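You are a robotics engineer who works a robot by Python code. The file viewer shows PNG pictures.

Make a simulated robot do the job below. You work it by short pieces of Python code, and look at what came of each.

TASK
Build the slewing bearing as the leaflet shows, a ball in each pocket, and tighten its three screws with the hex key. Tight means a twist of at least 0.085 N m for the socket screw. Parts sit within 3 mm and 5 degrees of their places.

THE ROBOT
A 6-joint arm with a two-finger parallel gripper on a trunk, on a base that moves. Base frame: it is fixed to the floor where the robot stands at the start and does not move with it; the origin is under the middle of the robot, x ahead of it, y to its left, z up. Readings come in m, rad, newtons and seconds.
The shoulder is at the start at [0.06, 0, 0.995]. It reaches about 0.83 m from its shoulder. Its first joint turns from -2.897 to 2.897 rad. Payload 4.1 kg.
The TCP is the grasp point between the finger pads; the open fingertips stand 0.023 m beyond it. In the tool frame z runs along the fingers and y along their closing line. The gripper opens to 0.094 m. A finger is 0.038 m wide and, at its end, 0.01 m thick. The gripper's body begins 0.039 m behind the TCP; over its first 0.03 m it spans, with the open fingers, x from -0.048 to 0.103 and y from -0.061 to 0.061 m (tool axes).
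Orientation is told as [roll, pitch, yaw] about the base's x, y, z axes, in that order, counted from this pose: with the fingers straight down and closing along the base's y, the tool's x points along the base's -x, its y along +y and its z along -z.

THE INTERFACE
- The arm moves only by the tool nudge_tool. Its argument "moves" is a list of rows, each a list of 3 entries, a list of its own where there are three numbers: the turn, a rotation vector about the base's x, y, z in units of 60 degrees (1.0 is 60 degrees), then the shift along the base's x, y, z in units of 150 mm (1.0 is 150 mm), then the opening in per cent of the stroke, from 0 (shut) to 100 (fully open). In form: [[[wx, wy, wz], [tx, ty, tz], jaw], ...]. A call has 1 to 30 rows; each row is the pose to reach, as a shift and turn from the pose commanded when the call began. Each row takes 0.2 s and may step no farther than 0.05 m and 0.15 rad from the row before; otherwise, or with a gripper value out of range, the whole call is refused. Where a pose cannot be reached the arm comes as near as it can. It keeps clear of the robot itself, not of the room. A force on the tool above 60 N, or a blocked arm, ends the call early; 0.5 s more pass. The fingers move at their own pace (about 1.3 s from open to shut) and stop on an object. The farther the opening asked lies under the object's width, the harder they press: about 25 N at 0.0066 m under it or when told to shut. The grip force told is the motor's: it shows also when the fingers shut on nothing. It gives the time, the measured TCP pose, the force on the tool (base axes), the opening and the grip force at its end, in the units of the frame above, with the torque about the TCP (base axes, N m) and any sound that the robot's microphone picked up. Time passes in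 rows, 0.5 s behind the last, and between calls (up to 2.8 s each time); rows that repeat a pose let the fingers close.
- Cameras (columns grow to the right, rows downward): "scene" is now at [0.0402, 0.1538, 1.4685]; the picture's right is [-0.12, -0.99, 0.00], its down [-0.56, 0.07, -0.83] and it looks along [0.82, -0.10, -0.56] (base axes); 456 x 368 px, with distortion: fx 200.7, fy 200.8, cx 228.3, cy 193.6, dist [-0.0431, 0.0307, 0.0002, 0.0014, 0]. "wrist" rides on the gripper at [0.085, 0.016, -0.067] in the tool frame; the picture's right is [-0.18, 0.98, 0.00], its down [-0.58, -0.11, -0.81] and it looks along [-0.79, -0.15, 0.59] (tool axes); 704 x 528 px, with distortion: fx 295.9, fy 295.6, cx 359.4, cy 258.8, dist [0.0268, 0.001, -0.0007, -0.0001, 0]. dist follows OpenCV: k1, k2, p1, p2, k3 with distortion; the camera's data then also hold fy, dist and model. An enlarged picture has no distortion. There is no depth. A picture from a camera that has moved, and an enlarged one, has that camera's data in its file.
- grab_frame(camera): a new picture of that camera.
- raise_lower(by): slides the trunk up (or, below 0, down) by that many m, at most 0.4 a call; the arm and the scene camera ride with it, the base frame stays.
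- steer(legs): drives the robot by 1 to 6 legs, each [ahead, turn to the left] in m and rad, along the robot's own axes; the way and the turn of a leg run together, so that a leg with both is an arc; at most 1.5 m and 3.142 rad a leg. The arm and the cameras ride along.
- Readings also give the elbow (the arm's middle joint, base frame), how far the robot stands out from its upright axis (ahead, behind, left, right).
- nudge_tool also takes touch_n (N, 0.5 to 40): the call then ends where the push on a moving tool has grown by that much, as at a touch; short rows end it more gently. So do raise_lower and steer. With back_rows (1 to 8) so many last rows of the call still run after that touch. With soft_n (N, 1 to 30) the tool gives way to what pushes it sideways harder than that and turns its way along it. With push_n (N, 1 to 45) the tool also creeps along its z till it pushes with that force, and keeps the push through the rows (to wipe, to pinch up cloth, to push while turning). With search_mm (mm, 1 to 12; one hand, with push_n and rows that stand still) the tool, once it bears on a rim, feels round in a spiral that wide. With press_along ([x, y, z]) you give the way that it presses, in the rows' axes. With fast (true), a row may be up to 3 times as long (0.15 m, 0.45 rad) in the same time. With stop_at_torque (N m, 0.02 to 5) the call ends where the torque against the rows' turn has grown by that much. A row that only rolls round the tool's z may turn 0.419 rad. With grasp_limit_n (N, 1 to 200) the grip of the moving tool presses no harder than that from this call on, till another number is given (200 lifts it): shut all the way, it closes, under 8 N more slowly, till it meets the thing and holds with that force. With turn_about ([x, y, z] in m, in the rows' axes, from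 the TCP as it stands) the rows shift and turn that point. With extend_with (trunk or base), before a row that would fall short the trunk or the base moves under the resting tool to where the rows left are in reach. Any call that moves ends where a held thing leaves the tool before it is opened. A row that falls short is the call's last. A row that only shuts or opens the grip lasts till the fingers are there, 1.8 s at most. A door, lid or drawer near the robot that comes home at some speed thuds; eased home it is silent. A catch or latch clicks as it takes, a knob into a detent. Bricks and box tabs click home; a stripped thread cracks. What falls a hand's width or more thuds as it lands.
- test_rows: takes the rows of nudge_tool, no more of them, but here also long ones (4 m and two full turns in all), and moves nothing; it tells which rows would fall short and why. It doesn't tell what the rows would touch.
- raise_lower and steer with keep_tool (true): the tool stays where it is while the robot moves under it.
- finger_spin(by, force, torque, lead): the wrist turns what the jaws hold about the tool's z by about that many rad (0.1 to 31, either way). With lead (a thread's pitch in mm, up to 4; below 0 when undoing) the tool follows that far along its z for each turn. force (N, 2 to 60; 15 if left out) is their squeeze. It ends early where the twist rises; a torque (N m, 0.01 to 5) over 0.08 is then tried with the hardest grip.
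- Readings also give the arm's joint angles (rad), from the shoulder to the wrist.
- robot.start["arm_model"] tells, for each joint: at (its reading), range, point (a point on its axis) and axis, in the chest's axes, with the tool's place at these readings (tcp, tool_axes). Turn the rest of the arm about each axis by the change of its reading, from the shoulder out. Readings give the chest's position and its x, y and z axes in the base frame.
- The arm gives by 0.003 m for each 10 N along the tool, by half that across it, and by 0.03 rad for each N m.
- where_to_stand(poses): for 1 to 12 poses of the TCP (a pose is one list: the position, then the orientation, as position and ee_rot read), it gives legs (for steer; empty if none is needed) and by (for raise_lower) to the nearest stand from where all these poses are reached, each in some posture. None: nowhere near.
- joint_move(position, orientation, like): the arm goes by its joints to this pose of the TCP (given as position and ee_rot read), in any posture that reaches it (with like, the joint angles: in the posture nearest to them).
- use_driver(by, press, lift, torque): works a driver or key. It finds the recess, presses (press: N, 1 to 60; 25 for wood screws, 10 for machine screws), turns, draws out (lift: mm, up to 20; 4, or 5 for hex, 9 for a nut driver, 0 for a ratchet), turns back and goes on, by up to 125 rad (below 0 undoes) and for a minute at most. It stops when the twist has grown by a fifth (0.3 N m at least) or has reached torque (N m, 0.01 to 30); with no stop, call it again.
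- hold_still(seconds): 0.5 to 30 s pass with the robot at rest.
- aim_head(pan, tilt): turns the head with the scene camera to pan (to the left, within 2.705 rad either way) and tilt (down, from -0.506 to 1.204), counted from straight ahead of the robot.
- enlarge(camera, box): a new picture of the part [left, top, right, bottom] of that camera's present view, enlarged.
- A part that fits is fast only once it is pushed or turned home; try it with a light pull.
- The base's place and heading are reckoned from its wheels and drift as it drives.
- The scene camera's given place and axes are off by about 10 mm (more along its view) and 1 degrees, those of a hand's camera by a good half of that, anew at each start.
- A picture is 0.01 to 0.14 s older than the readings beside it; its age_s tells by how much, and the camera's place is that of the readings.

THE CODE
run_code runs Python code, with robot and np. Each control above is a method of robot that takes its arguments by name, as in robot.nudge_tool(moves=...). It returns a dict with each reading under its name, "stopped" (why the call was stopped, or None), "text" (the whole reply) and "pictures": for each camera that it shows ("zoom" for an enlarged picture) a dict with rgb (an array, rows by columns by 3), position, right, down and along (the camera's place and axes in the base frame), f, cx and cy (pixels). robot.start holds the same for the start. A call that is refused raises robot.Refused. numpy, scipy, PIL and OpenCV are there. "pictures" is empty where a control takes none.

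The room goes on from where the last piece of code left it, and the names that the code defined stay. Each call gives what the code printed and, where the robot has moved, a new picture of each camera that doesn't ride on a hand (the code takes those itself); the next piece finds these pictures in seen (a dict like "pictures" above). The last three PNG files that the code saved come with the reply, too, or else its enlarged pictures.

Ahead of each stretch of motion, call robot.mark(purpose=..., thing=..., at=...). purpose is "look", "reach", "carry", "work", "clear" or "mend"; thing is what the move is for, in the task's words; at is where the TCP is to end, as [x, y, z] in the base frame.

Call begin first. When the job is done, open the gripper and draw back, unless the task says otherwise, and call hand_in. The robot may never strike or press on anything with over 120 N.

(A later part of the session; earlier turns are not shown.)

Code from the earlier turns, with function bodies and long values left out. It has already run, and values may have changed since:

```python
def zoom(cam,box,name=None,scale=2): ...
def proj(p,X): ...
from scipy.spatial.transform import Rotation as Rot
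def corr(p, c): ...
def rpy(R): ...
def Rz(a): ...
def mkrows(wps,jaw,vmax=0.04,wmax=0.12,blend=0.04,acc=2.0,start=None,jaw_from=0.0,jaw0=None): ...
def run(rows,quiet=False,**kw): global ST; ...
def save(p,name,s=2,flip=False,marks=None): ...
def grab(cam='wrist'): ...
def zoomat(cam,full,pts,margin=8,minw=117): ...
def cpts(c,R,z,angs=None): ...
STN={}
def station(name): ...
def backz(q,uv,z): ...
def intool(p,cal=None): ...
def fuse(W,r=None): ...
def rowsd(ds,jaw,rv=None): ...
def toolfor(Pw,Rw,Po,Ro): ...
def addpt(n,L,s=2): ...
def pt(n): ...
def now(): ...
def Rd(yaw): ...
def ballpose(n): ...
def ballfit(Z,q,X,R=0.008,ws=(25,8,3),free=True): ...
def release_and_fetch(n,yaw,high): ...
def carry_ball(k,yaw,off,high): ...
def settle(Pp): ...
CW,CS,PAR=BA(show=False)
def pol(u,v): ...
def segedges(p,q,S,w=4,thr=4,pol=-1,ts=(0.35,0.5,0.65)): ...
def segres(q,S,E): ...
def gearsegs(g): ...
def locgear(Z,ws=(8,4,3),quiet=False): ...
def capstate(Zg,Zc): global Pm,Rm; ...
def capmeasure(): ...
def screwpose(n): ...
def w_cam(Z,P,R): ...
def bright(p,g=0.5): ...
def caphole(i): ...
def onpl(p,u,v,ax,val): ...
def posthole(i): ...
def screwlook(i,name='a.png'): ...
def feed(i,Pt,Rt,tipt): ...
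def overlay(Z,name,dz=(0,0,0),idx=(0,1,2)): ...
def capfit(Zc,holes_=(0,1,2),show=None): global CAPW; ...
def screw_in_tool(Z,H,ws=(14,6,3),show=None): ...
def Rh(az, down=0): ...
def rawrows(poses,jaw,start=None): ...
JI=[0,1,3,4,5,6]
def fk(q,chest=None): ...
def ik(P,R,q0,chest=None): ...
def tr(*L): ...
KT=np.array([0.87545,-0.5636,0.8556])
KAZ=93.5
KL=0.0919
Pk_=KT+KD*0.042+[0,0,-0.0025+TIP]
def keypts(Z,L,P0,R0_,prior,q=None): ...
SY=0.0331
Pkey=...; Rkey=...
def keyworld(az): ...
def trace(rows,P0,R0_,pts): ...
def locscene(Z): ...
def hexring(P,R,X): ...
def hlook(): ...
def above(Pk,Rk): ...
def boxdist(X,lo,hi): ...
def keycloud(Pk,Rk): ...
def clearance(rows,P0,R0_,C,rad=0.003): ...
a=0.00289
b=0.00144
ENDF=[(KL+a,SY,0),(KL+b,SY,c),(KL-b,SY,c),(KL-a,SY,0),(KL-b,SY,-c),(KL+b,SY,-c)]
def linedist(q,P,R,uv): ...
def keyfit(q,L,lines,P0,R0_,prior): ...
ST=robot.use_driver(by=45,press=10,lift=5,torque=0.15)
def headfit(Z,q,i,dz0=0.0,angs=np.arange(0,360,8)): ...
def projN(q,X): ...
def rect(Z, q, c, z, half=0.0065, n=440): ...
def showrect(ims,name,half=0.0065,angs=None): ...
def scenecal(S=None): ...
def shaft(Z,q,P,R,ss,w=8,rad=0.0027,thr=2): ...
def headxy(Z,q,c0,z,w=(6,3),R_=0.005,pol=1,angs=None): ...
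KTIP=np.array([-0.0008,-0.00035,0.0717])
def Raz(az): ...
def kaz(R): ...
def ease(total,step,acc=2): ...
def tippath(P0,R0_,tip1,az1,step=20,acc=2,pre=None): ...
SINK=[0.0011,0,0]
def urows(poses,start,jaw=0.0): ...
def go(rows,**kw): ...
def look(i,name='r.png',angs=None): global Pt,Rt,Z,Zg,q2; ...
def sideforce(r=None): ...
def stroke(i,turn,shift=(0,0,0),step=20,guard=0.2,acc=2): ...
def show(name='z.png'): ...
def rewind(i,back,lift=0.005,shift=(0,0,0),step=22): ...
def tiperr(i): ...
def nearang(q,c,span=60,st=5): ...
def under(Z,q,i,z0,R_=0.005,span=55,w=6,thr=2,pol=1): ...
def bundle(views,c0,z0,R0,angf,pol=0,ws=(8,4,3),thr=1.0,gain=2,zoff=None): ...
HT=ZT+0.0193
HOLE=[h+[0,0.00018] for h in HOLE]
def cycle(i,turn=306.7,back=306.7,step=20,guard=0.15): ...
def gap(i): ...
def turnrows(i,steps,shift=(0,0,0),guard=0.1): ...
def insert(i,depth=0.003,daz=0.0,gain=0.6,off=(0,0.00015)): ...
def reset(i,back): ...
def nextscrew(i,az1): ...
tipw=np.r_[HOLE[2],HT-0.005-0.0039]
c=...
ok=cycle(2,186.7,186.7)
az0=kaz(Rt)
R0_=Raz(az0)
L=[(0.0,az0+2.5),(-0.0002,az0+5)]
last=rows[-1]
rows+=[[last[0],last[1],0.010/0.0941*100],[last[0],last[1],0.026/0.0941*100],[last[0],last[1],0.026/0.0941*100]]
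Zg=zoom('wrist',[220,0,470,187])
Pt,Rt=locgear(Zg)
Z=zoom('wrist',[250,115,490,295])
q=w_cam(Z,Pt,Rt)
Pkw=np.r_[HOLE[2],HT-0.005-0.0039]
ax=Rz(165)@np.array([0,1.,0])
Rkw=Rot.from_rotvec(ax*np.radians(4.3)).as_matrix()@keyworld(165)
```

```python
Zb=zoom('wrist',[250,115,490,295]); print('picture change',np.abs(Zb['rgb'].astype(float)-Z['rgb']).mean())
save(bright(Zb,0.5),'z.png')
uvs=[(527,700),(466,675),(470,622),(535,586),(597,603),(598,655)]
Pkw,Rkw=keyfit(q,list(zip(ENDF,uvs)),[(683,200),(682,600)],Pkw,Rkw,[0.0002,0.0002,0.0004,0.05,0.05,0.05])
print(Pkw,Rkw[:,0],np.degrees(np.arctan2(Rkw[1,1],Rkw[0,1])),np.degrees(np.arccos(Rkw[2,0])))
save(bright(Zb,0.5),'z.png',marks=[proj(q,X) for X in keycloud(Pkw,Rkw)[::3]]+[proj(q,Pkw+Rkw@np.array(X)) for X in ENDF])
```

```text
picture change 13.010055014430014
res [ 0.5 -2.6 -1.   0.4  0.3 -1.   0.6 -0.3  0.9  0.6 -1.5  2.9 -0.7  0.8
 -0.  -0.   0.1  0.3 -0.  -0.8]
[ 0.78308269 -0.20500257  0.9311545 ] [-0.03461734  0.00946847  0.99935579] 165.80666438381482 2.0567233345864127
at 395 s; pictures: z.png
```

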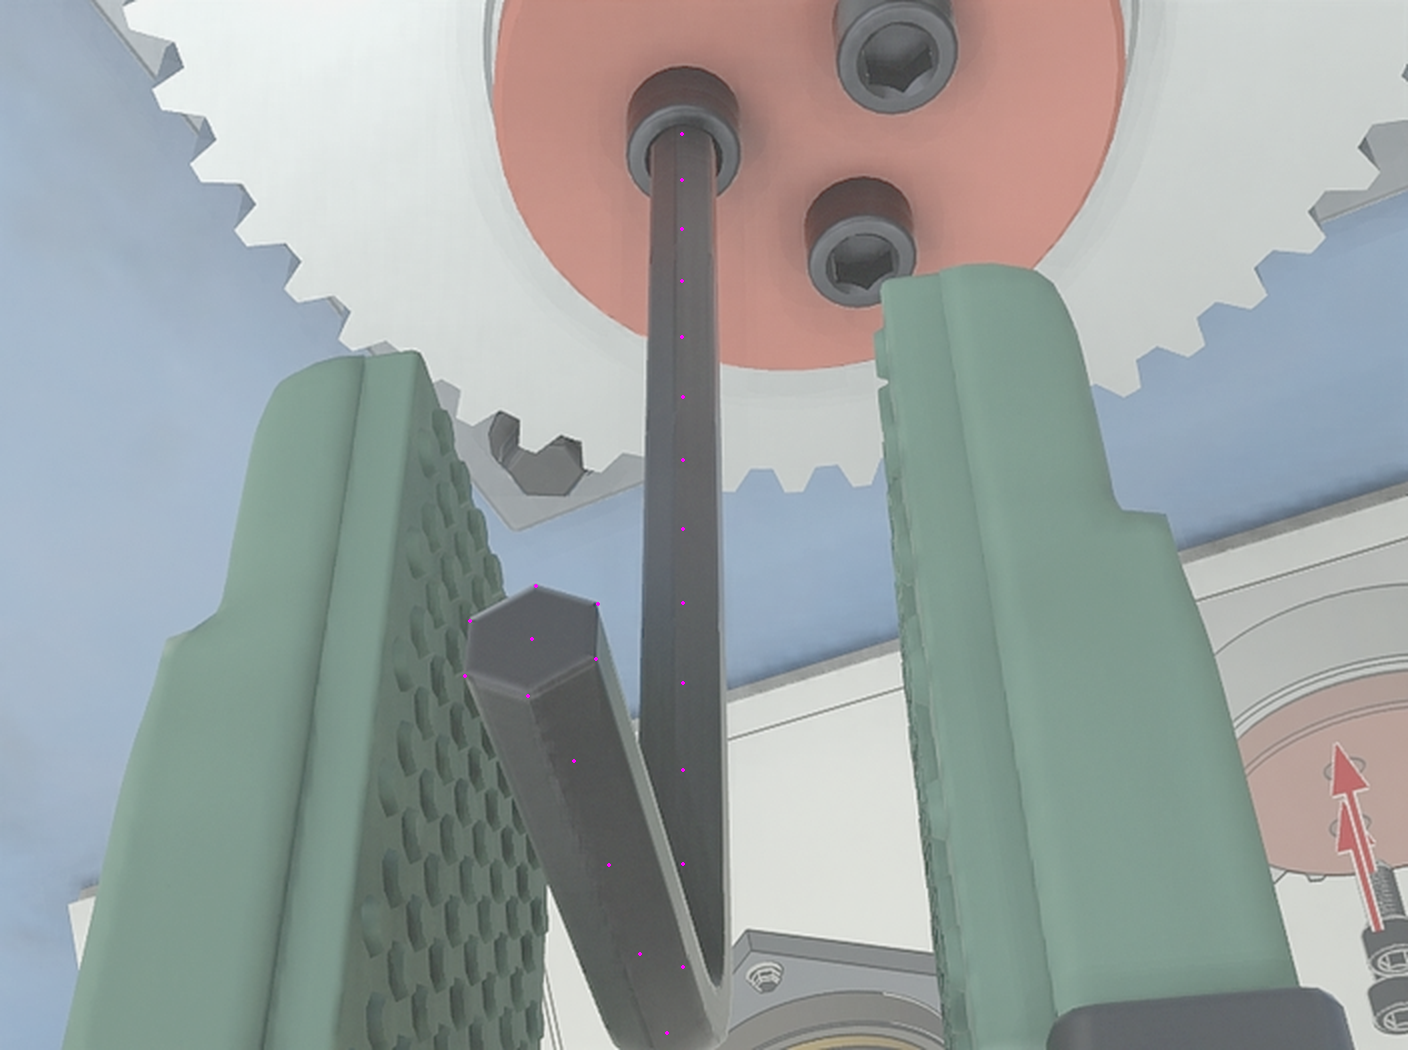

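```python
from scipy.optimize import minimize
saz=165.8; ax=Rz(saz)@np.array([0,1.,0])
Rk45=Rot.from_rotvec(ax*np.radians(4.6)).as_matrix()@keyworld(saz); Rk33=Rot.from_rotvec(ax*np.radians(3.0)).as_matrix()@keyworld(saz)
CL=np.vstack([keycloud(Pkw,Rkw),keycloud(Pkw,Rk45)])
Pko=np.array([-0.0413,0,0.0195]); Rko=np.diag([1.,-1,-1])
Pl,Rl=toolfor(Pkw,Rk33,Pko,Rko); print(Pl,Rl.round(3))
Ppre=Pl-Rl[:,2]*0.002
rv=Rot.from_matrix(Rl@Rt.T).as_rotvec(); print(np.degrees(np.linalg.norm(rv)))
def swing(x,n=24):
    t=np.linspace(0,1,n+1)[1:]; e=t*t*(3-2*t)*0.55+t*0.45
    B=lambda C:sum(math.comb(len(C)-1,k)*((1-e)**(len(C)-1-k)*e**k)[:,None]*np.array(c_) for k,c_ in enumerate(C))
    Pp=B([Pt,Pt+[0,0,x[0]],x[1:4],x[4:7],Ppre-Rl[:,2]*x[7],Ppre]); ss=B([[0],[x[8]],[x[9]],[x[10]],[1],[1]])[:,0]
    return [(p,Rot.from_rotvec(rv*s).as_matrix()@Rt) for p,s in zip(Pp,ss)]
import math
def cost(x):
    ps=swing(x,36); rw=rawrows(ps,0.028,start=(Pt,Rt)); c=clearance(rw,Pt,Rt,CL)
    L_=np.linalg.norm(np.diff([Pt]+[p for p,_ in ps],axis=0),axis=1).sum()
    rr=np.linalg.norm(np.diff([r[0] for r in rw],axis=0),axis=1).max()
    return L_*1000+(np.clip(8.0-c,0,None)**2).sum()*3+rr*300
x0=np.r_[0.06,Pt+[0,0,0.075],Pt+[0,0,0.04]-Rl[:,2]*0.06,0.03,0.05,0.4,0.8]
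best_=None
s=minimize(cost,x0,method='Powell',options=dict(maxiter=6,xtol=1e-3,ftol=1e-3)); xs=s.x; print(s.fun,xs.round(3))
ps=swing(xs,24); rows=rawrows(ps,0.028,start=(Pt,Rt))
print(clearance(rawrows(swing(xs,60),0.028,start=(Pt,Rt)),Pt,Rt,CL))
print(np.round([p for p,_ in ps],3)); print((np.linalg.norm(np.diff([[0,0,0]]+[r[0] for r in rows],axis=0),axis=1)*np.pi/3).round(3))
print(robot.test_rows(moves=rows)['text'])
```

```text
[ 0.77620376 -0.22337653  0.9723979 ] [[-0.051  0.968  0.245]
 [ 0.013 -0.245  0.969]
 [ 0.999  0.052 -0.   ]]
117.99271926620095
132.22641776761324 [ 0.045  0.83  -0.236  0.999  0.79  -0.249  1.015  0.018  0.073  0.404
  0.676]
[ 9.9  9.9  9.9 10.   9.9  9.8  9.8  9.7  9.7  9.6  9.6  9.3  9.   8.6
  8.3  8.1  7.8  7.6  7.6  7.9  8.4  8.2  8.   7.9  7.9  7.8  7.8  7.8
  7.9  8.   8.1  8.2  8.4  8.5  8.7  9.   9.2  9.4  9.6  9.8  9.9 10.1
 10.2 10.2 10.3 10.2 10.2 10.1 10.   9.9  9.7  9.6  9.5  9.4  9.3  9.3
  9.3  9.3  9.3  9.3]
[[ 0.783 -0.204  1.007]
 [ 0.784 -0.205  1.012]
 [ 0.785 -0.206  1.016]
 [ 0.787 -0.208  1.019]
 [ 0.79  -0.21   1.02 ]
 [ 0.793 -0.213  1.021]
 [ 0.795 -0.216  1.02 ]
 [ 0.798 -0.22   1.019]
 [ 0.799 -0.224  1.017]
 [ 0.8   -0.228  1.014]
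 [ 0.799 -0.232  1.01 ]
 [ 0.798 -0.235  1.007]
 [ 0.795 -0.237  1.003]
 [ 0.792 -0.239  0.999]
 [ 0.789 -0.239  0.995]
 [ 0.785 -0.24   0.991]
 [ 0.782 -0.239  0.987]
 [ 0.779 -0.238  0.983]
 [ 0.777 -0.236  0.98 ]
 [ 0.776 -0.234  0.977]
 [ 0.775 -0.232  0.975]
 [ 0.775 -0.229  0.973]
 [ 0.775 -0.227  0.973]
 [ 0.776 -0.225  0.972]]
[0.019 0.029 0.043 0.058 0.074 0.091 0.106 0.12  0.131 0.14  0.146 0.148
 0.147 0.142 0.134 0.122 0.108 0.092 0.075 0.057 0.039 0.024 0.012 0.003]
every row is in reach
at 395 s; pictures: scene
```

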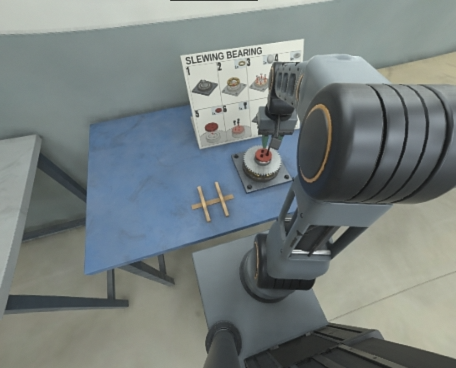

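```python
cs={j:clearance(rawrows(swing(xs,60),j,start=(Pt,Rt)),Pt,Rt,CL).min() for j in(0.028,0.032,0.036)}; print(cs)
j=max(cs,key=cs.get)
rows=rawrows(swing(xs,25),j,start=(Pt,Rt))
for r_ in rows[-3:]: r_[2]=0.016/0.0941*100
print(clearance(rows,Pt,Rt,CL))
robot.mark(purpose='reach',thing='hex key',at=[float(x) for x in Pl])
run(rows)
W=station('level2')
Zg=zoom('wrist',[260,225,510,350]); Pt,Rt=locgear(Zg,ws=(10,5,3)); print(Pt,Ppre,np.degrees(Rot.from_matrix(Rt@Rl.T).as_rotvec()))
Z=zoom('wrist',[150,0,510,270]); q=w_cam(Z,Pt,Rt)
save(bright(Z,0.6),'z.png',marks=[proj(q,X) for X in keycloud(Pkw,Rkw)[::2]]+[proj(q,Pkw+Rkw@np.array(X)) for X in ENDF])
save(bright(W,0.7),'w.png',s=1.5)
```

```text
{0.028: np.float64(7.6), 0.032: np.float64(9.5), 0.036: np.float64(11.2)}
[13.9 13.9 13.8 13.7 13.3 12.5 11.8 11.5 12.1 11.6 11.3 11.2 11.3 11.7
 12.1 12.7 13.1 13.5 13.6 13.6 13.6 13.4  3.4  3.3  3.3]
{'stopped': None, 'time_s': 400.5, 'position': [0.7752, -0.225, 0.9727], 'ee_rot': [1.494, 1.513, -0.325], 'wrist_force': [-0.4, -0.1, 0.4], 'ft_torque': [0.02, 0.01, 0.04], 'opening': 0.0163, 'gripper_force': 0.1, 'joint angles': [0.848, 0.571, 0.0, 2.004, 1.075, 1.859, 0.435]}
  | ["joints allow a turn about the tool's z of: [2.443, -3.316]"]
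level2 cam in tool [ 0.0844  0.0149 -0.068 ] [-0.7929 -0.1476  0.5913] [-1.831e-01  9.831e-01 -3.000e-04] chest [0.3898, -0.0999, 0.9953]
gear edges 178 inliers 165 [-0.0013  0.0008  0.0016  0.0008 -0.0016  0.0002]
[ 0.77543323 -0.22517751  0.97285782] [ 0.77571315 -0.22531542  0.9723979 ] [-0.42812082 -0.26331243 -0.0910129 ]
at 401 s; pictures: scene, z.png, w.png
```

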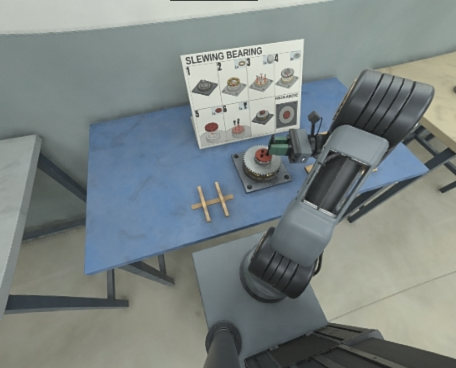

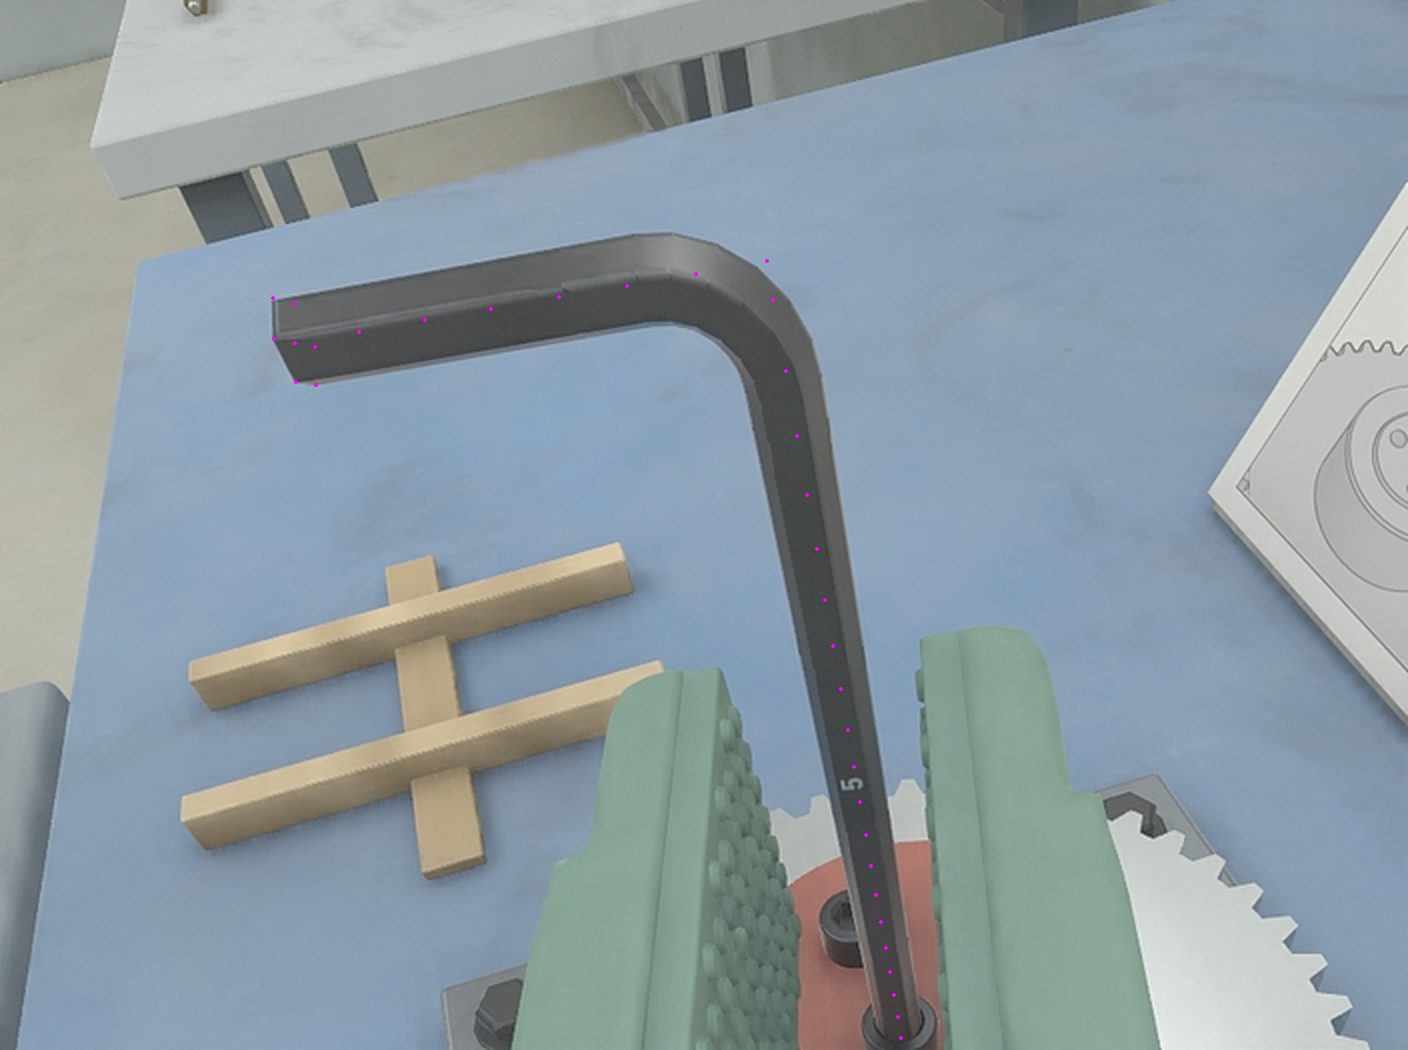

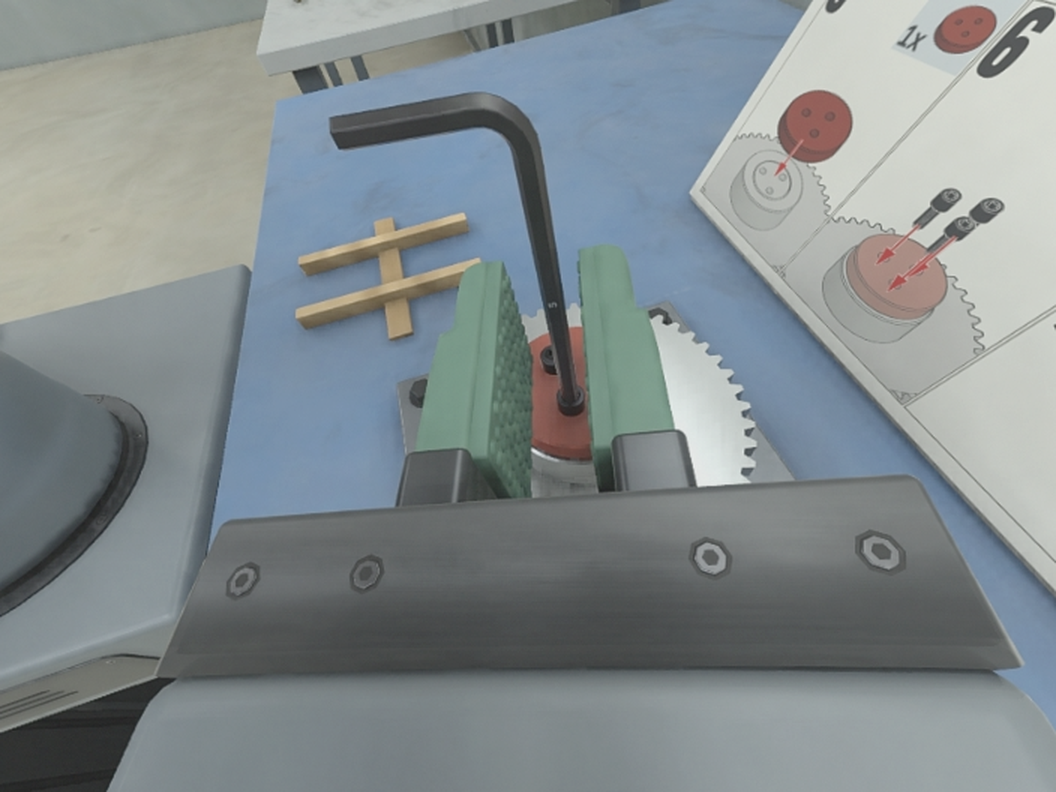

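```python
Pl,Rl=toolfor(Pkw,Rkw,Pko,Rko); print((Pl-Pt)*1000,np.degrees(Rot.from_matrix(Rl@Rt.T).as_rotvec()))
rows=rawrows([(Pl,Rl)],0.012,start=(Pt,Rt))+rawrows([(Pl,Rl)]*4,0.0,start=(Pt,Rt))
robot.mark(purpose='reach',thing='hex key',at=[float(x) for x in Pl])
run(rows)
W=station('level3')
Pn,Rn=fuse(W)
Zg=zoom('wrist',[260,225,510,350])
Z=zoom('wrist',[150,0,510,270]); q=intool(Z)
Pe,Re=Rl.T@(Pkw-Pl),Rl.T@Rkw
save(bright(Z,0.6),'z.png',marks=[proj(q,X) for X in keycloud(Pe,Re)[::2]]+[proj(q,Pe+Re@np.array(X)) for X in ENDF])
```

```text
[ 1.43799694  1.66136887 -0.41645429] [0.62190111 1.18772032 0.09291774]
{'stopped': None, 'time_s': 402.0, 'position': [0.776, -0.2241, 0.9732], 'ee_rot': [1.743, 1.537, -0.076], 'wrist_force': [0.7, 0.0, 0.1], 'ft_torque': [0.02, 0.0, -0.01], 'opening': 0.0048, 'gripper_force': 25.1, 'joint angles': [0.843, 0.576, 0.0, 2.005, 1.084, 1.862, 0.457]}
  | ['mean force: [0.12, 0.54, 0.27]', "joints allow a turn about the tool's z of: [2.443, -3.316]"]
level3 cam in tool [ 0.0833  0.0172 -0.0656] [-0.7931 -0.1478  0.5909] [-0.1842  0.9828 -0.0012] chest [0.3899, -0.0999, 0.9953]
at 402 s; pictures: scene, z.png
```

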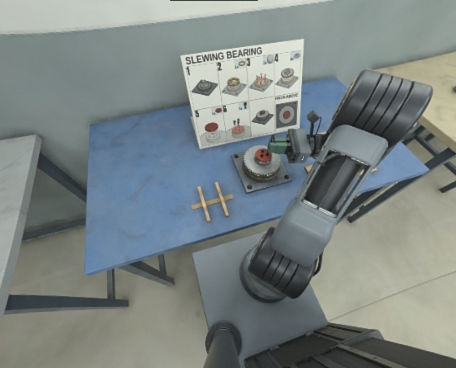

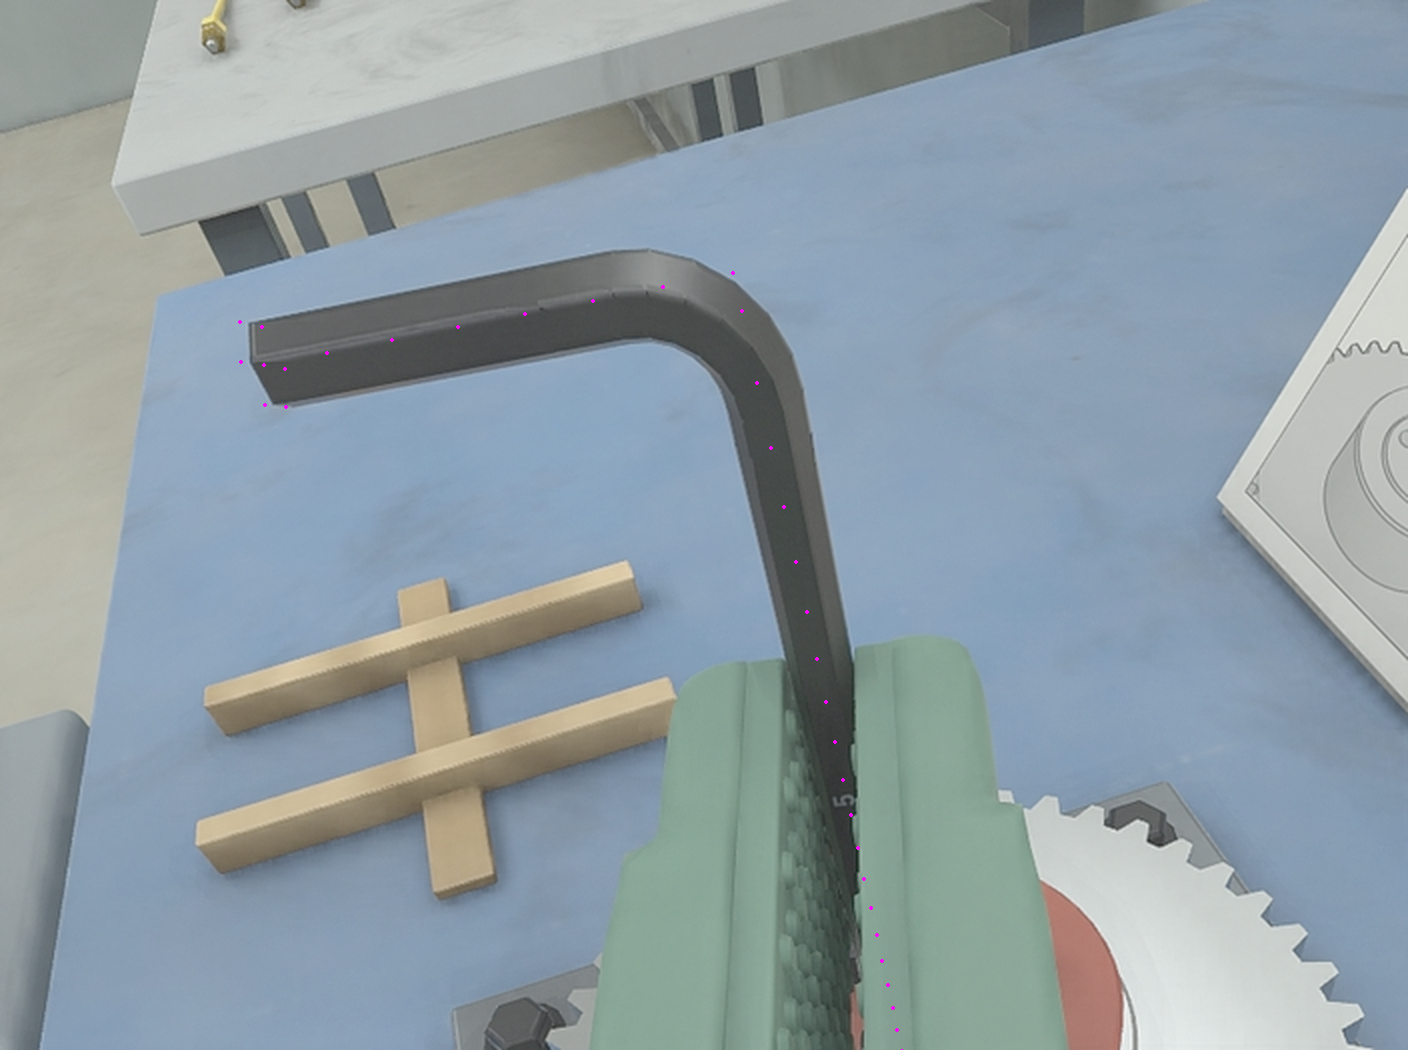

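```python
Pe2,Re2=keyfit(intool(Z),[(ENDF[0],(250,362)),(ENDF[5],(249,323)),(ENDF[1],(273,404))][:0]+[((KL+a,SY,0),(249,323)),((KL+b,SY,c),(250,362)),((KL-b,SY,c),(273,404))],[(779,470),(815,640)],Pe,Re,[0.0005,0.0005,0.0005,0.02,0.01,0.01])
print(Pe2,Re2.round(3))
RKrest=Rz(KAZ); Pr,Rr_=toolfor(KT,RKrest,Pe2,Re2); print(Pr,np.degrees(rpy(Rr_)),Pk_)
Pt,Rt=Pn,Rn
rv=Rot.from_matrix(Rr_@Rt.T).as_rotvec(); Ri=lambda s:Rot.from_rotvec(rv*s).as_matrix()@Rt
wps=[(Pt+Rkw[:,0]*0.03,Rt),(np.array([0.80,-0.37,1.015]),Ri(0.5)),(np.array([0.86,-0.515,0.965]),Ri(0.95)),(Pr+[0,0,0.022],Rr_)]
r1=rawrows([(Pt+Rkw[:,0]*d,Rt) for d in(0.003,0.008)],0.0,start=(Pt,Rt))
rows=mkrows(wps,0.0,vmax=0.03,wmax=0.12,blend=0.015,start=(Pt,Rt))
rows=r1+[r for r in rows if np.linalg.norm(r[1])*0.15>0.013]
print(len(rows),robot.test_rows(moves=rows)['text'])
trace(rows,Pt,Rt,[Pe2,[0.1,0.04,-0.06],[0.048,0.061,-0.04],[-0.048,0.061,-0.04],[-0.048,0,-0.04]])
```

```text
res [-5.4  7.6  2.6 -4.2  2.7 -3.8 -0.4  0.3 -0.8 -0.3 -0.9  1.1 -0.2 -0.6]
[-0.0417203  -0.00015309  0.01902534] [[ 1.     0.006 -0.002]
 [ 0.006 -1.     0.022]
 [-0.002 -0.022 -1.   ]]
[ 0.87238477 -0.52195023  0.87453334] [  1.25637566  -0.12460918 -86.15320956] [ 0.87288596 -0.52167834  0.8758    ]
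19 every row is in reach
[[0.783, -0.205, 0.934], [0.797, -0.291, 1.076], [0.824, -0.277, 1.025], [0.828, -0.278, 0.929], [0.769, -0.263, 0.927]]
[[0.783, -0.211, 0.958], [0.798, -0.293, 1.103], [0.825, -0.281, 1.051], [0.828, -0.283, 0.955], [0.769, -0.269, 0.953]]
[[0.788, -0.264, 0.962], [0.809, -0.311, 1.121], [0.834, -0.309, 1.067], [0.836, -0.334, 0.974], [0.776, -0.322, 0.97]]
[[0.794, -0.317, 0.965], [0.819, -0.326, 1.13], [0.844, -0.336, 1.076], [0.844, -0.381, 0.992], [0.784, -0.372, 0.986]]
[[0.801, -0.371, 0.97], [0.829, -0.34, 1.132], [0.853, -0.362, 1.082], [0.853, -0.425, 1.01], [0.792, -0.419, 1.004]]
[[0.816, -0.426, 0.964], [0.846, -0.359, 1.114], [0.87, -0.39, 1.069], [0.871, -0.469, 1.013], [0.81, -0.465, 1.008]]
[[0.835, -0.482, 0.954], [0.867, -0.381, 1.084], [0.89, -0.421, 1.047], [0.893, -0.51, 1.01], [0.832, -0.51, 1.006]]
[[0.855, -0.536, 0.946], [0.886, -0.407, 1.048], [0.91, -0.454, 1.021], [0.914, -0.549, 1.006], [0.853, -0.551, 1.003]]
[[0.87, -0.56, 0.905], [0.899, -0.419, 0.989], [0.924, -0.469, 0.968], [0.93, -0.564, 0.965], [0.869, -0.568, 0.964]]
[[0.875, -0.564, 0.878], [0.904, -0.419, 0.957], [0.929, -0.47, 0.938], [0.936, -0.566, 0.938], [0.875, -0.57, 0.937]]
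at 402 s; pictures: scene
```

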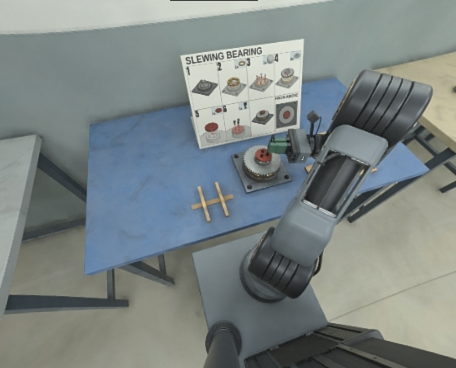

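```python
q=intool(Z); pr=[(proj(q,Pe+Re@np.array(X))+.5)*2-.5 for X in ENDF]; print(np.round(pr))
L_=[(ENDF[int(np.argmin([np.linalg.norm(p-np.array(uv)+[9,0]) for p in pr]))],uv) for uv in[(249,323),(250,362),(273,404)]]
Pe2,Re2=keyfit(q,L_,[(779,470),(815,640)],Pe,Re,[0.0005,0.0005,0.0005,0.02,0.01,0.01]); print(Pe2,Re2.round(3))
Pr,Rr_=toolfor(KT,RKrest,Pe2,Re2); print(Pr,np.degrees(rpy(Rr_)))
rv=Rot.from_matrix(Rr_@Rt.T).as_rotvec()
wps=[(Pt+Rkw[:,0]*0.03,Rt),(np.array([0.80,-0.37,1.015]),Ri(0.5)),(np.array([0.86,-0.515,0.965]),Ri(0.95)),(Pr+[0,0,0.02],Rr_)]
rows=mkrows(wps,0.0,vmax=0.03,wmax=0.12,blend=0.015,start=(Pt,Rt))
rows=r1+[r for r in rows if np.linalg.norm(r[1])*0.15>0.013]
robot.mark(purpose='carry',thing='hex key',at=[float(x) for x in Pr])
run(rows)
W=station('overrest'); Pt,Rt=fuse(W); print(Pt,np.degrees(rpy(Rt)))
Z=zoom('wrist',[150,0,570,315]); q=w_cam(Z,Pt,Rt)
save(bright(Z,0.7),'z.png',marks=[proj(q,X) for X in keycloud(KT,RKrest)[::2]]+[tuple(proj(intool(Z),Pe2+Re2@np.array(X)))+((255,255,0),) for X in ENDF])
S=grab('scene'); Zs=zoomat('scene',S,list(keycloud(KT,RKrest))+[Pt],margin=5)
save(bright(Zs,0.7),'s.png',s=2.5,marks=[proj(corr(Zs,CS),X) for X in keycloud(KT,RKrest)[::2]])
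```

```text
[[240. 322.]
 [241. 362.]
 [265. 405.]
 [286. 407.]
 [285. 369.]
 [262. 327.]]
res [-0.2 -0.5 -0.1  0.1  0.1  0.4  0.  -0.1 -0.9  0.1  0.2 -0.3  0.5 -0.1]
[-4.17383829e-02  7.22900632e-05  1.95924521e-02] [[ 1.     0.001  0.005]
 [ 0.001 -1.    -0.007]
 [ 0.005  0.007 -1.   ]]
[ 0.87292266 -0.52202898  0.87538446] [ -0.37743138   0.26379728 -86.44284007]
{'stopped': None, 'time_s': 406.3, 'position': [0.8735, -0.5224, 0.8936], 'ee_rot': [-0.012, 0.006, -1.506], 'wrist_force': [0.8, -0.2, -0.7], 'ft_torque': [0.0, -0.01, -0.01], 'opening': 0.0048, 'gripper_force': 24.6, 'joint angles': [0.819, 0.93, 0.0, 0.991, -0.007, 1.232, 0.724]}
  | ["joints allow a turn about the tool's z of: [2.269, -3.665]"]
overrest cam in tool [ 0.0859  0.0165 -0.0663] [-0.793  -0.1503  0.5903] [-0.1848  0.9828  0.002 ] chest [0.3899, -0.1002, 0.9953]
[ 0.87373097 -0.52183785  0.89348727] [ -0.77272782   0.31919456 -86.29595967]
at 406 s; pictures: scene, z.png, s.png
```

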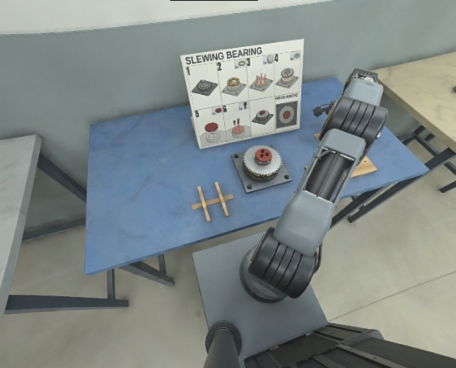

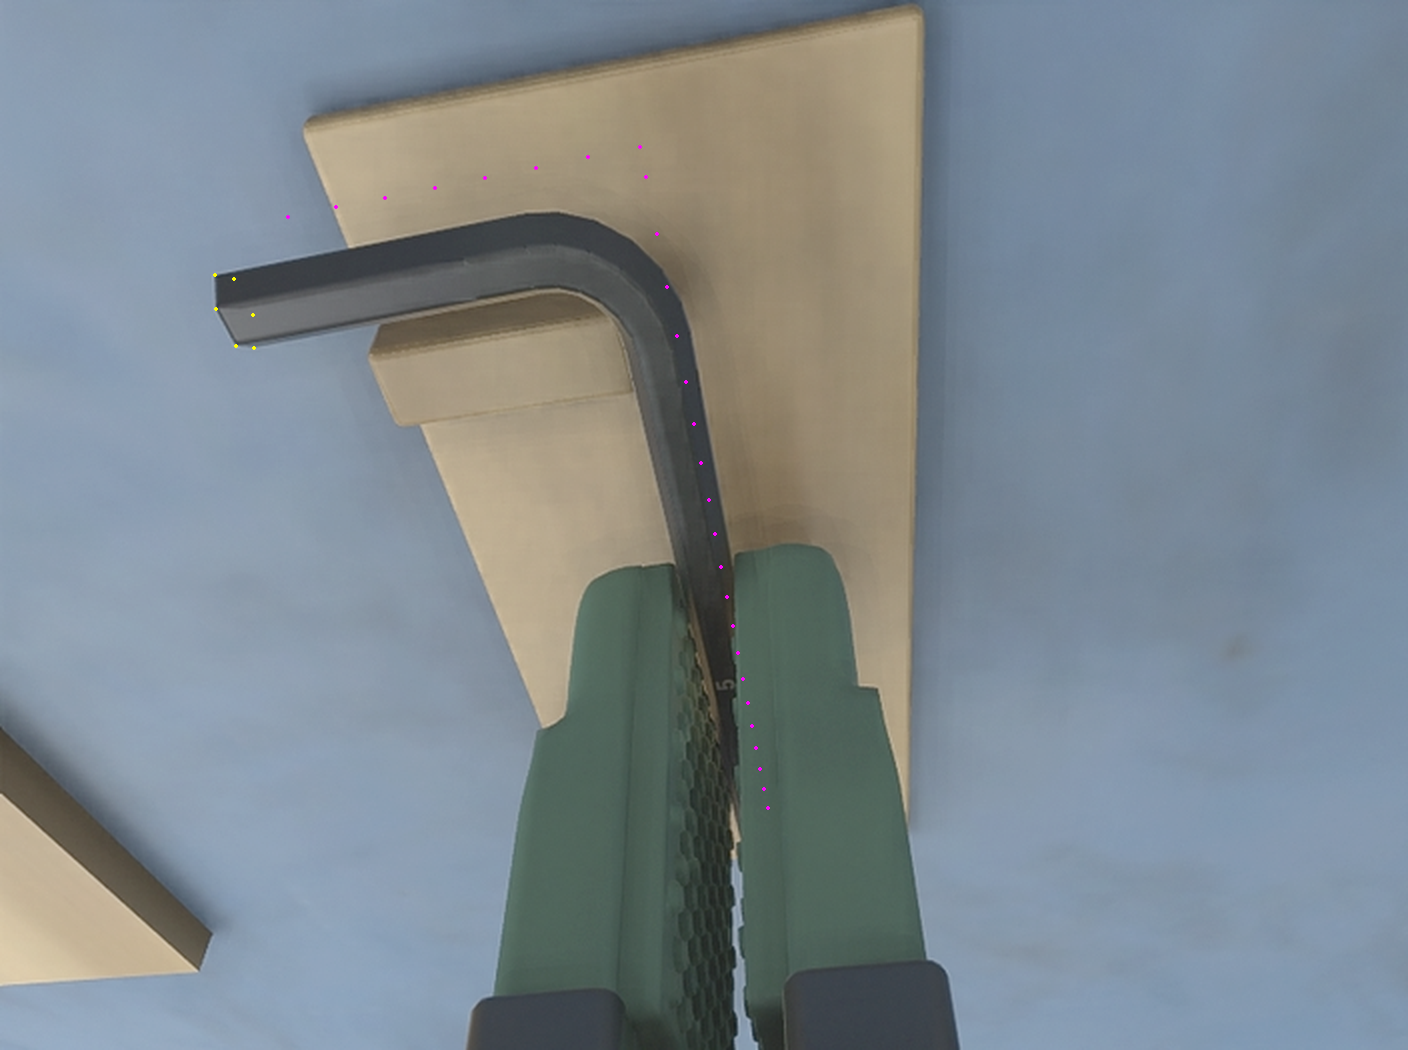

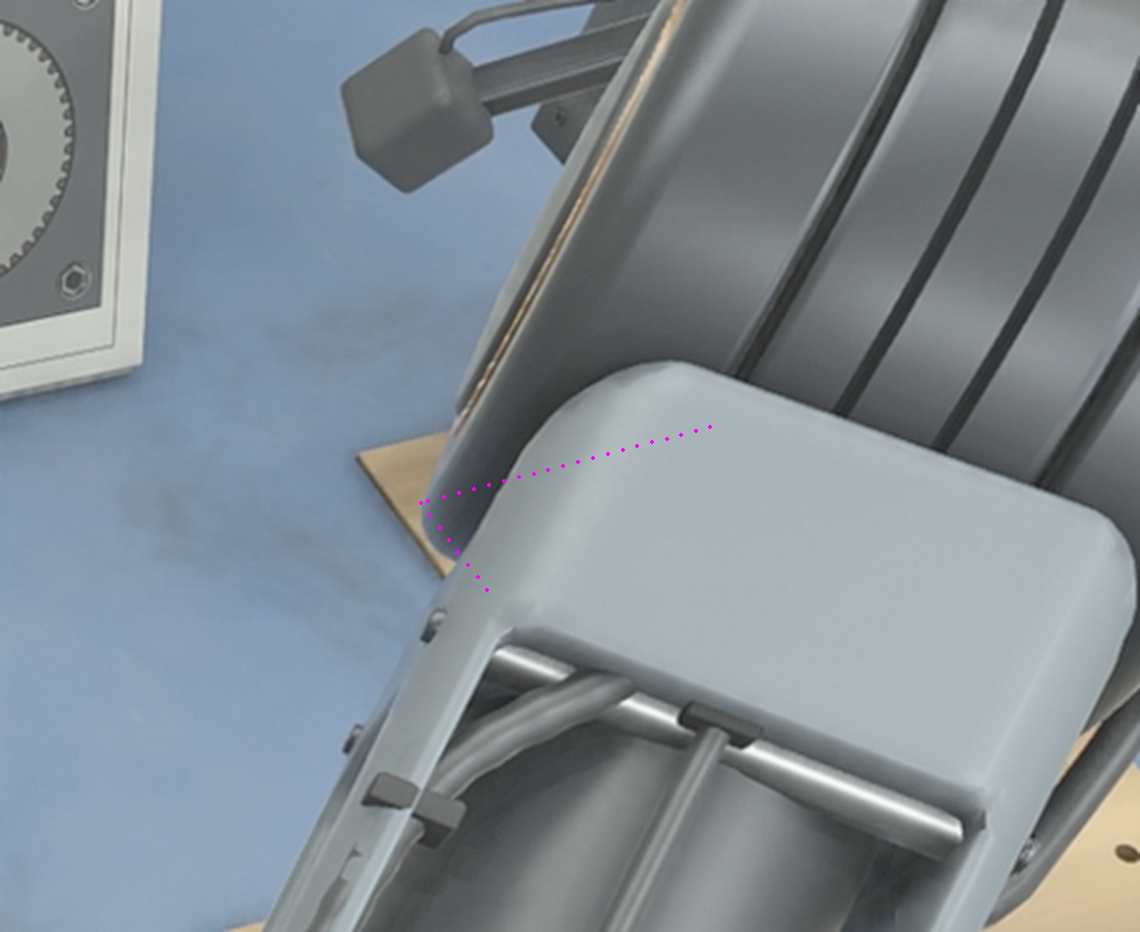

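```python
def at(uv,z): return RKrest.T@(backz(q,np.array([(np.array(uv)+.5)/2-.5]),z)[0]-KT)
for n_,uv,z in(('block right far',(633,392),0.8631),('block right near',(618,315),0.8631),('block left far',(397,425),0.8631),('plate L',(304,128),0.8531),('plate R',(923,12),0.8531),('plate R mid',(912,600),0.8531),('plate L mid',(520,675),0.8531)):
    print(n_,(at(uv,z)*1000).round(1))
print('key now',(RKrest.T@(Pt+Rt@Pe2-KT)*1000).round(1),(RKrest.T@(Pt+Rt@(Pe2+Re2[:,0]*KL)-KT)*1000).round(1))
for k in('s36','s37','s39'): print(k,STN[k]['P'],rpy(STN[k]['R']))
save(bright(STN['s36']['W'],0.7),'w.png',s=2)
```

```text
block right far [74.5  4.3  7.5]
block right near [81.8  4.   7.5]
block left far [75.  28.4  7.5]
plate L [97.5 29.3 -2.5]
plate R [ 96.4 -24.4  -2.5]
plate R mid [ 36.2 -23.1  -2.5]
plate L mid [31.6 31.2 -2.5]
key now [ 0.2 -0.8 18.1] [92.1 -0.6 18.2]
s36 [ 0.8729 -0.519   0.9088] [ 0.002  0.    -1.52 ]
s37 [ 0.8737 -0.5231  0.8762] [ 0.002 -0.002 -1.51 ]
s39 [ 0.8697 -0.5201  0.9022] [ 0.004 -0.004 -1.51 ]
at 406 s; pictures: w.png
```

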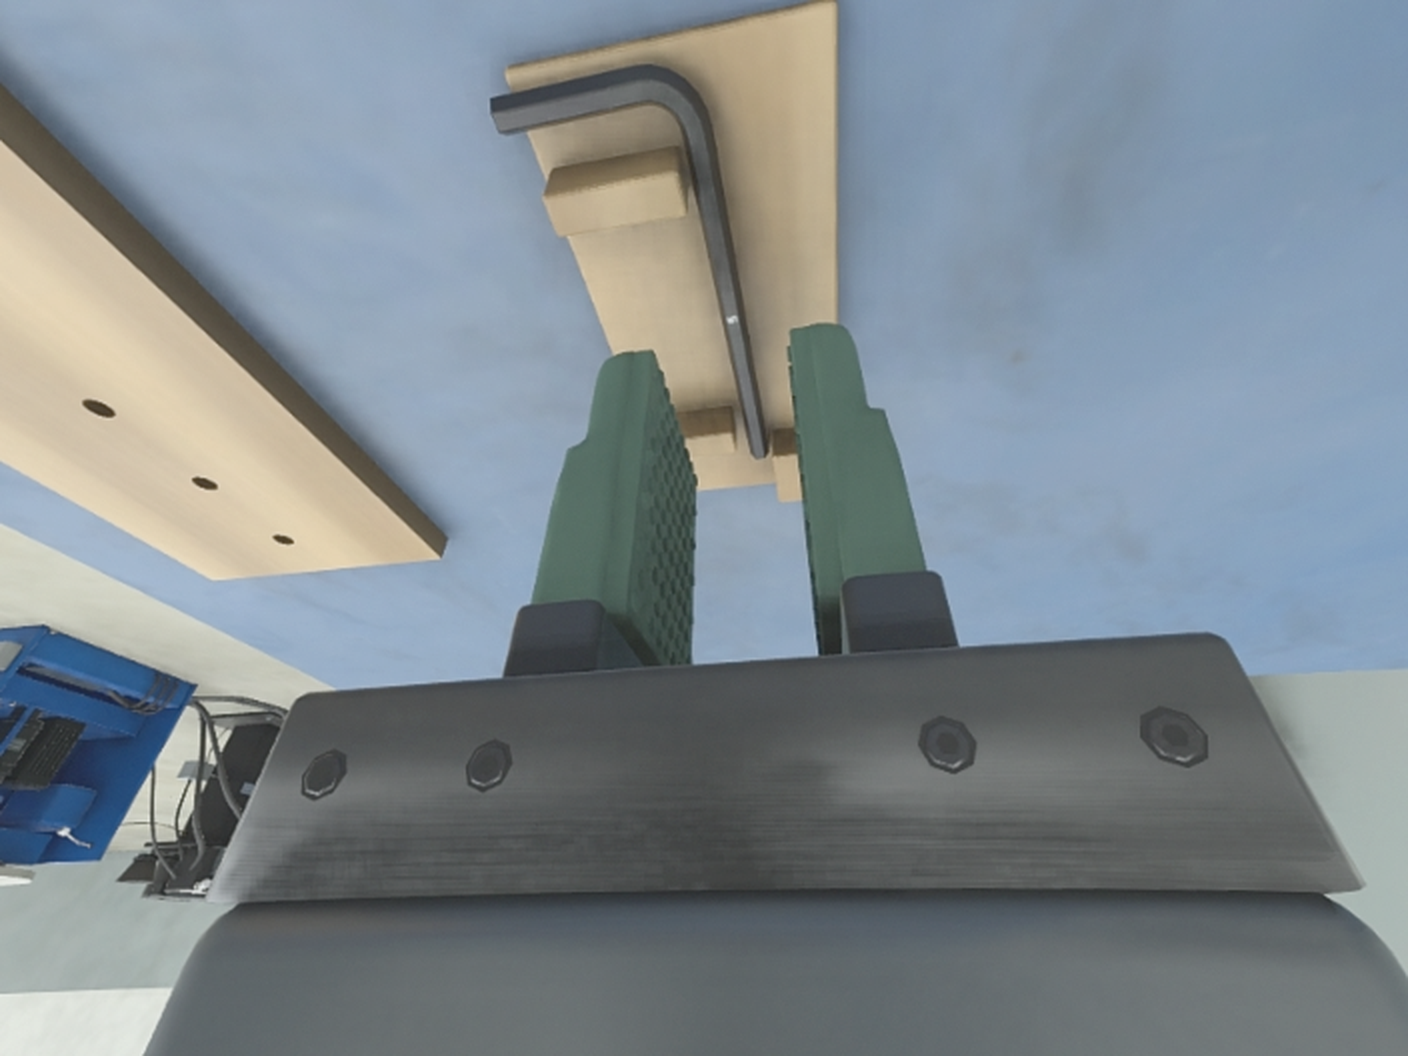

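```python
rows=rawrows([(Pr+[0,0,dz],Rr_) for dz in(0.015,0.011,0.007,0.004,0.002,0.0005,-0.0003)],0.0,start=(Pt,Rt))
robot.mark(purpose='carry',thing='hex key',at=[float(x) for x in Pr])
run(rows,touch_n=3)
W=station('atrest'); Pt,Rt=fuse(W); print(Pt,Pr,np.degrees(rpy(Rt)))
Z=zoom('wrist',[150,0,570,315]); q=w_cam(Z,Pt,Rt)
save(bright(Z,0.7),'z.png',marks=[proj(q,X) for X in keycloud(KT,RKrest)[::2]]+[tuple(proj(intool(Z),Pe2+Re2@np.array(X)))+((255,255,0),) for X in ENDF])
```

```text
{'stopped': None, 'time_s': 408.0, 'position': [0.8719, -0.5218, 0.8768], 'ee_rot': [-0.002, 0.002, -1.516], 'wrist_force': [0.2, 0.1, -0.3], 'ft_torque': [-0.01, 0.03, 0.04], 'opening': 0.0048, 'gripper_force': 25.3, 'joint angles': [0.82, 0.941, 0.0, 1.025, -0.002, 1.18, 0.728]}
  | ["joints allow a turn about the tool's z of: [2.269, -3.665]"]
atrest cam in tool [ 0.0843  0.0169 -0.067 ] [-0.7923 -0.1508  0.5911] [-0.1853  0.9826  0.0023] chest [0.3899, -0.1, 0.9953]
[ 0.87236605 -0.52195553  0.87697939] [ 0.87292266 -0.52202898  0.87538446] [ -0.20146449   0.12082226 -86.88503901]
at 408 s; pictures: scene, z.png
```

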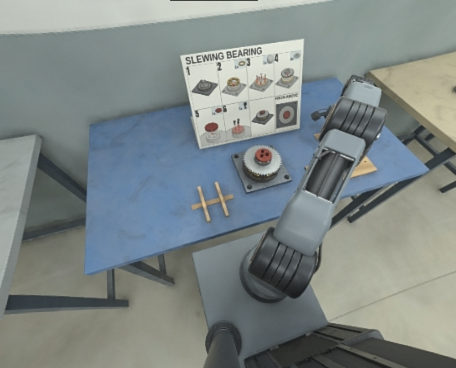

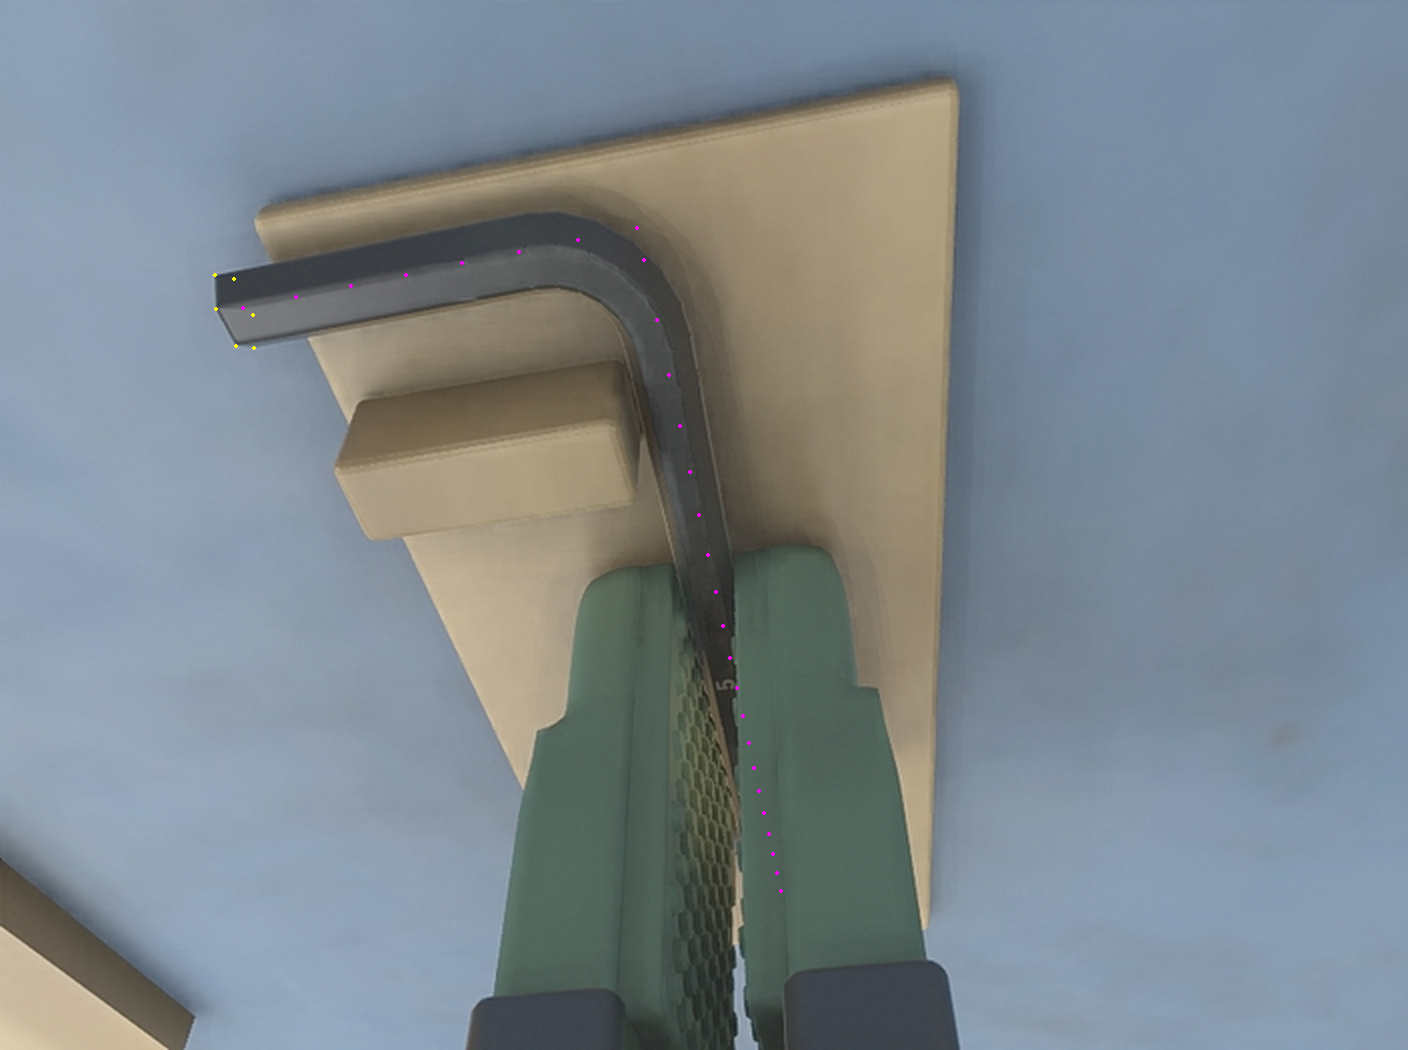

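```python
d0=np.array([0.0002,0,-0.0009])
rows=rowsd([d0],0.0)+rowsd([d0,d0],0.014)
end=np.array([-0.03,-0.01,0.15])
r2=mkrows([(Pt+[0,0,0.06],Rt),(Pt+end,Rt)],0.09,vmax=0.03,blend=0.03,start=(Pt,Rt),jaw_from=0.45,jaw0=0.014)
robot.mark(purpose='clear',thing='hex key',at=[float(x) for x in Pt+end])
run(rows+r2)
W=station('final'); Pt,Rt=fuse(W)
save(bright(W,0.8),'w.png',s=1.5)
Z=zoomat('wrist',W,list(keycloud(KT,RKrest)),margin=20); q=w_cam(Z,Pt,Rt)
save(bright(Z,0.7),'z.png',s=1.5,marks=[proj(q,X) for X in keycloud(KT,RKrest)[::2]])
S=grab('scene'); Zs,qs=scenecal(S)
save(bright(Zs,0.7),'s.png',s=3,marks=[proj(qs,X) for i in range(3) for X in cpts(HOLE[i],0.0048,HT-0.005-0.0003,np.arange(0,360,30))])
```

```text
{'stopped': None, 'time_s': 411.0, 'position': [0.8415, -0.5338, 1.0257], 'ee_rot': [0.001, -0.001, -1.515], 'wrist_force': [-0.5, -0.5, 0.1], 'ft_torque': [0.04, 0.0, -0.01], 'opening': 0.0893, 'gripper_force': 0.0, 'joint angles': [0.871, 0.784, 0.0, 0.855, 0.0, 1.501, 0.677]}
  | ["joints allow a turn about the tool's z of: [2.269, -3.665]"]
final cam in tool [ 0.0861  0.0173 -0.0673] [-0.7932 -0.1487  0.5905] [-1.839e-01  9.830e-01  6.000e-04] chest [0.3899, -0.1001, 0.9953]
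at 411 s; pictures: scene, w.png, z.png, s.png
```

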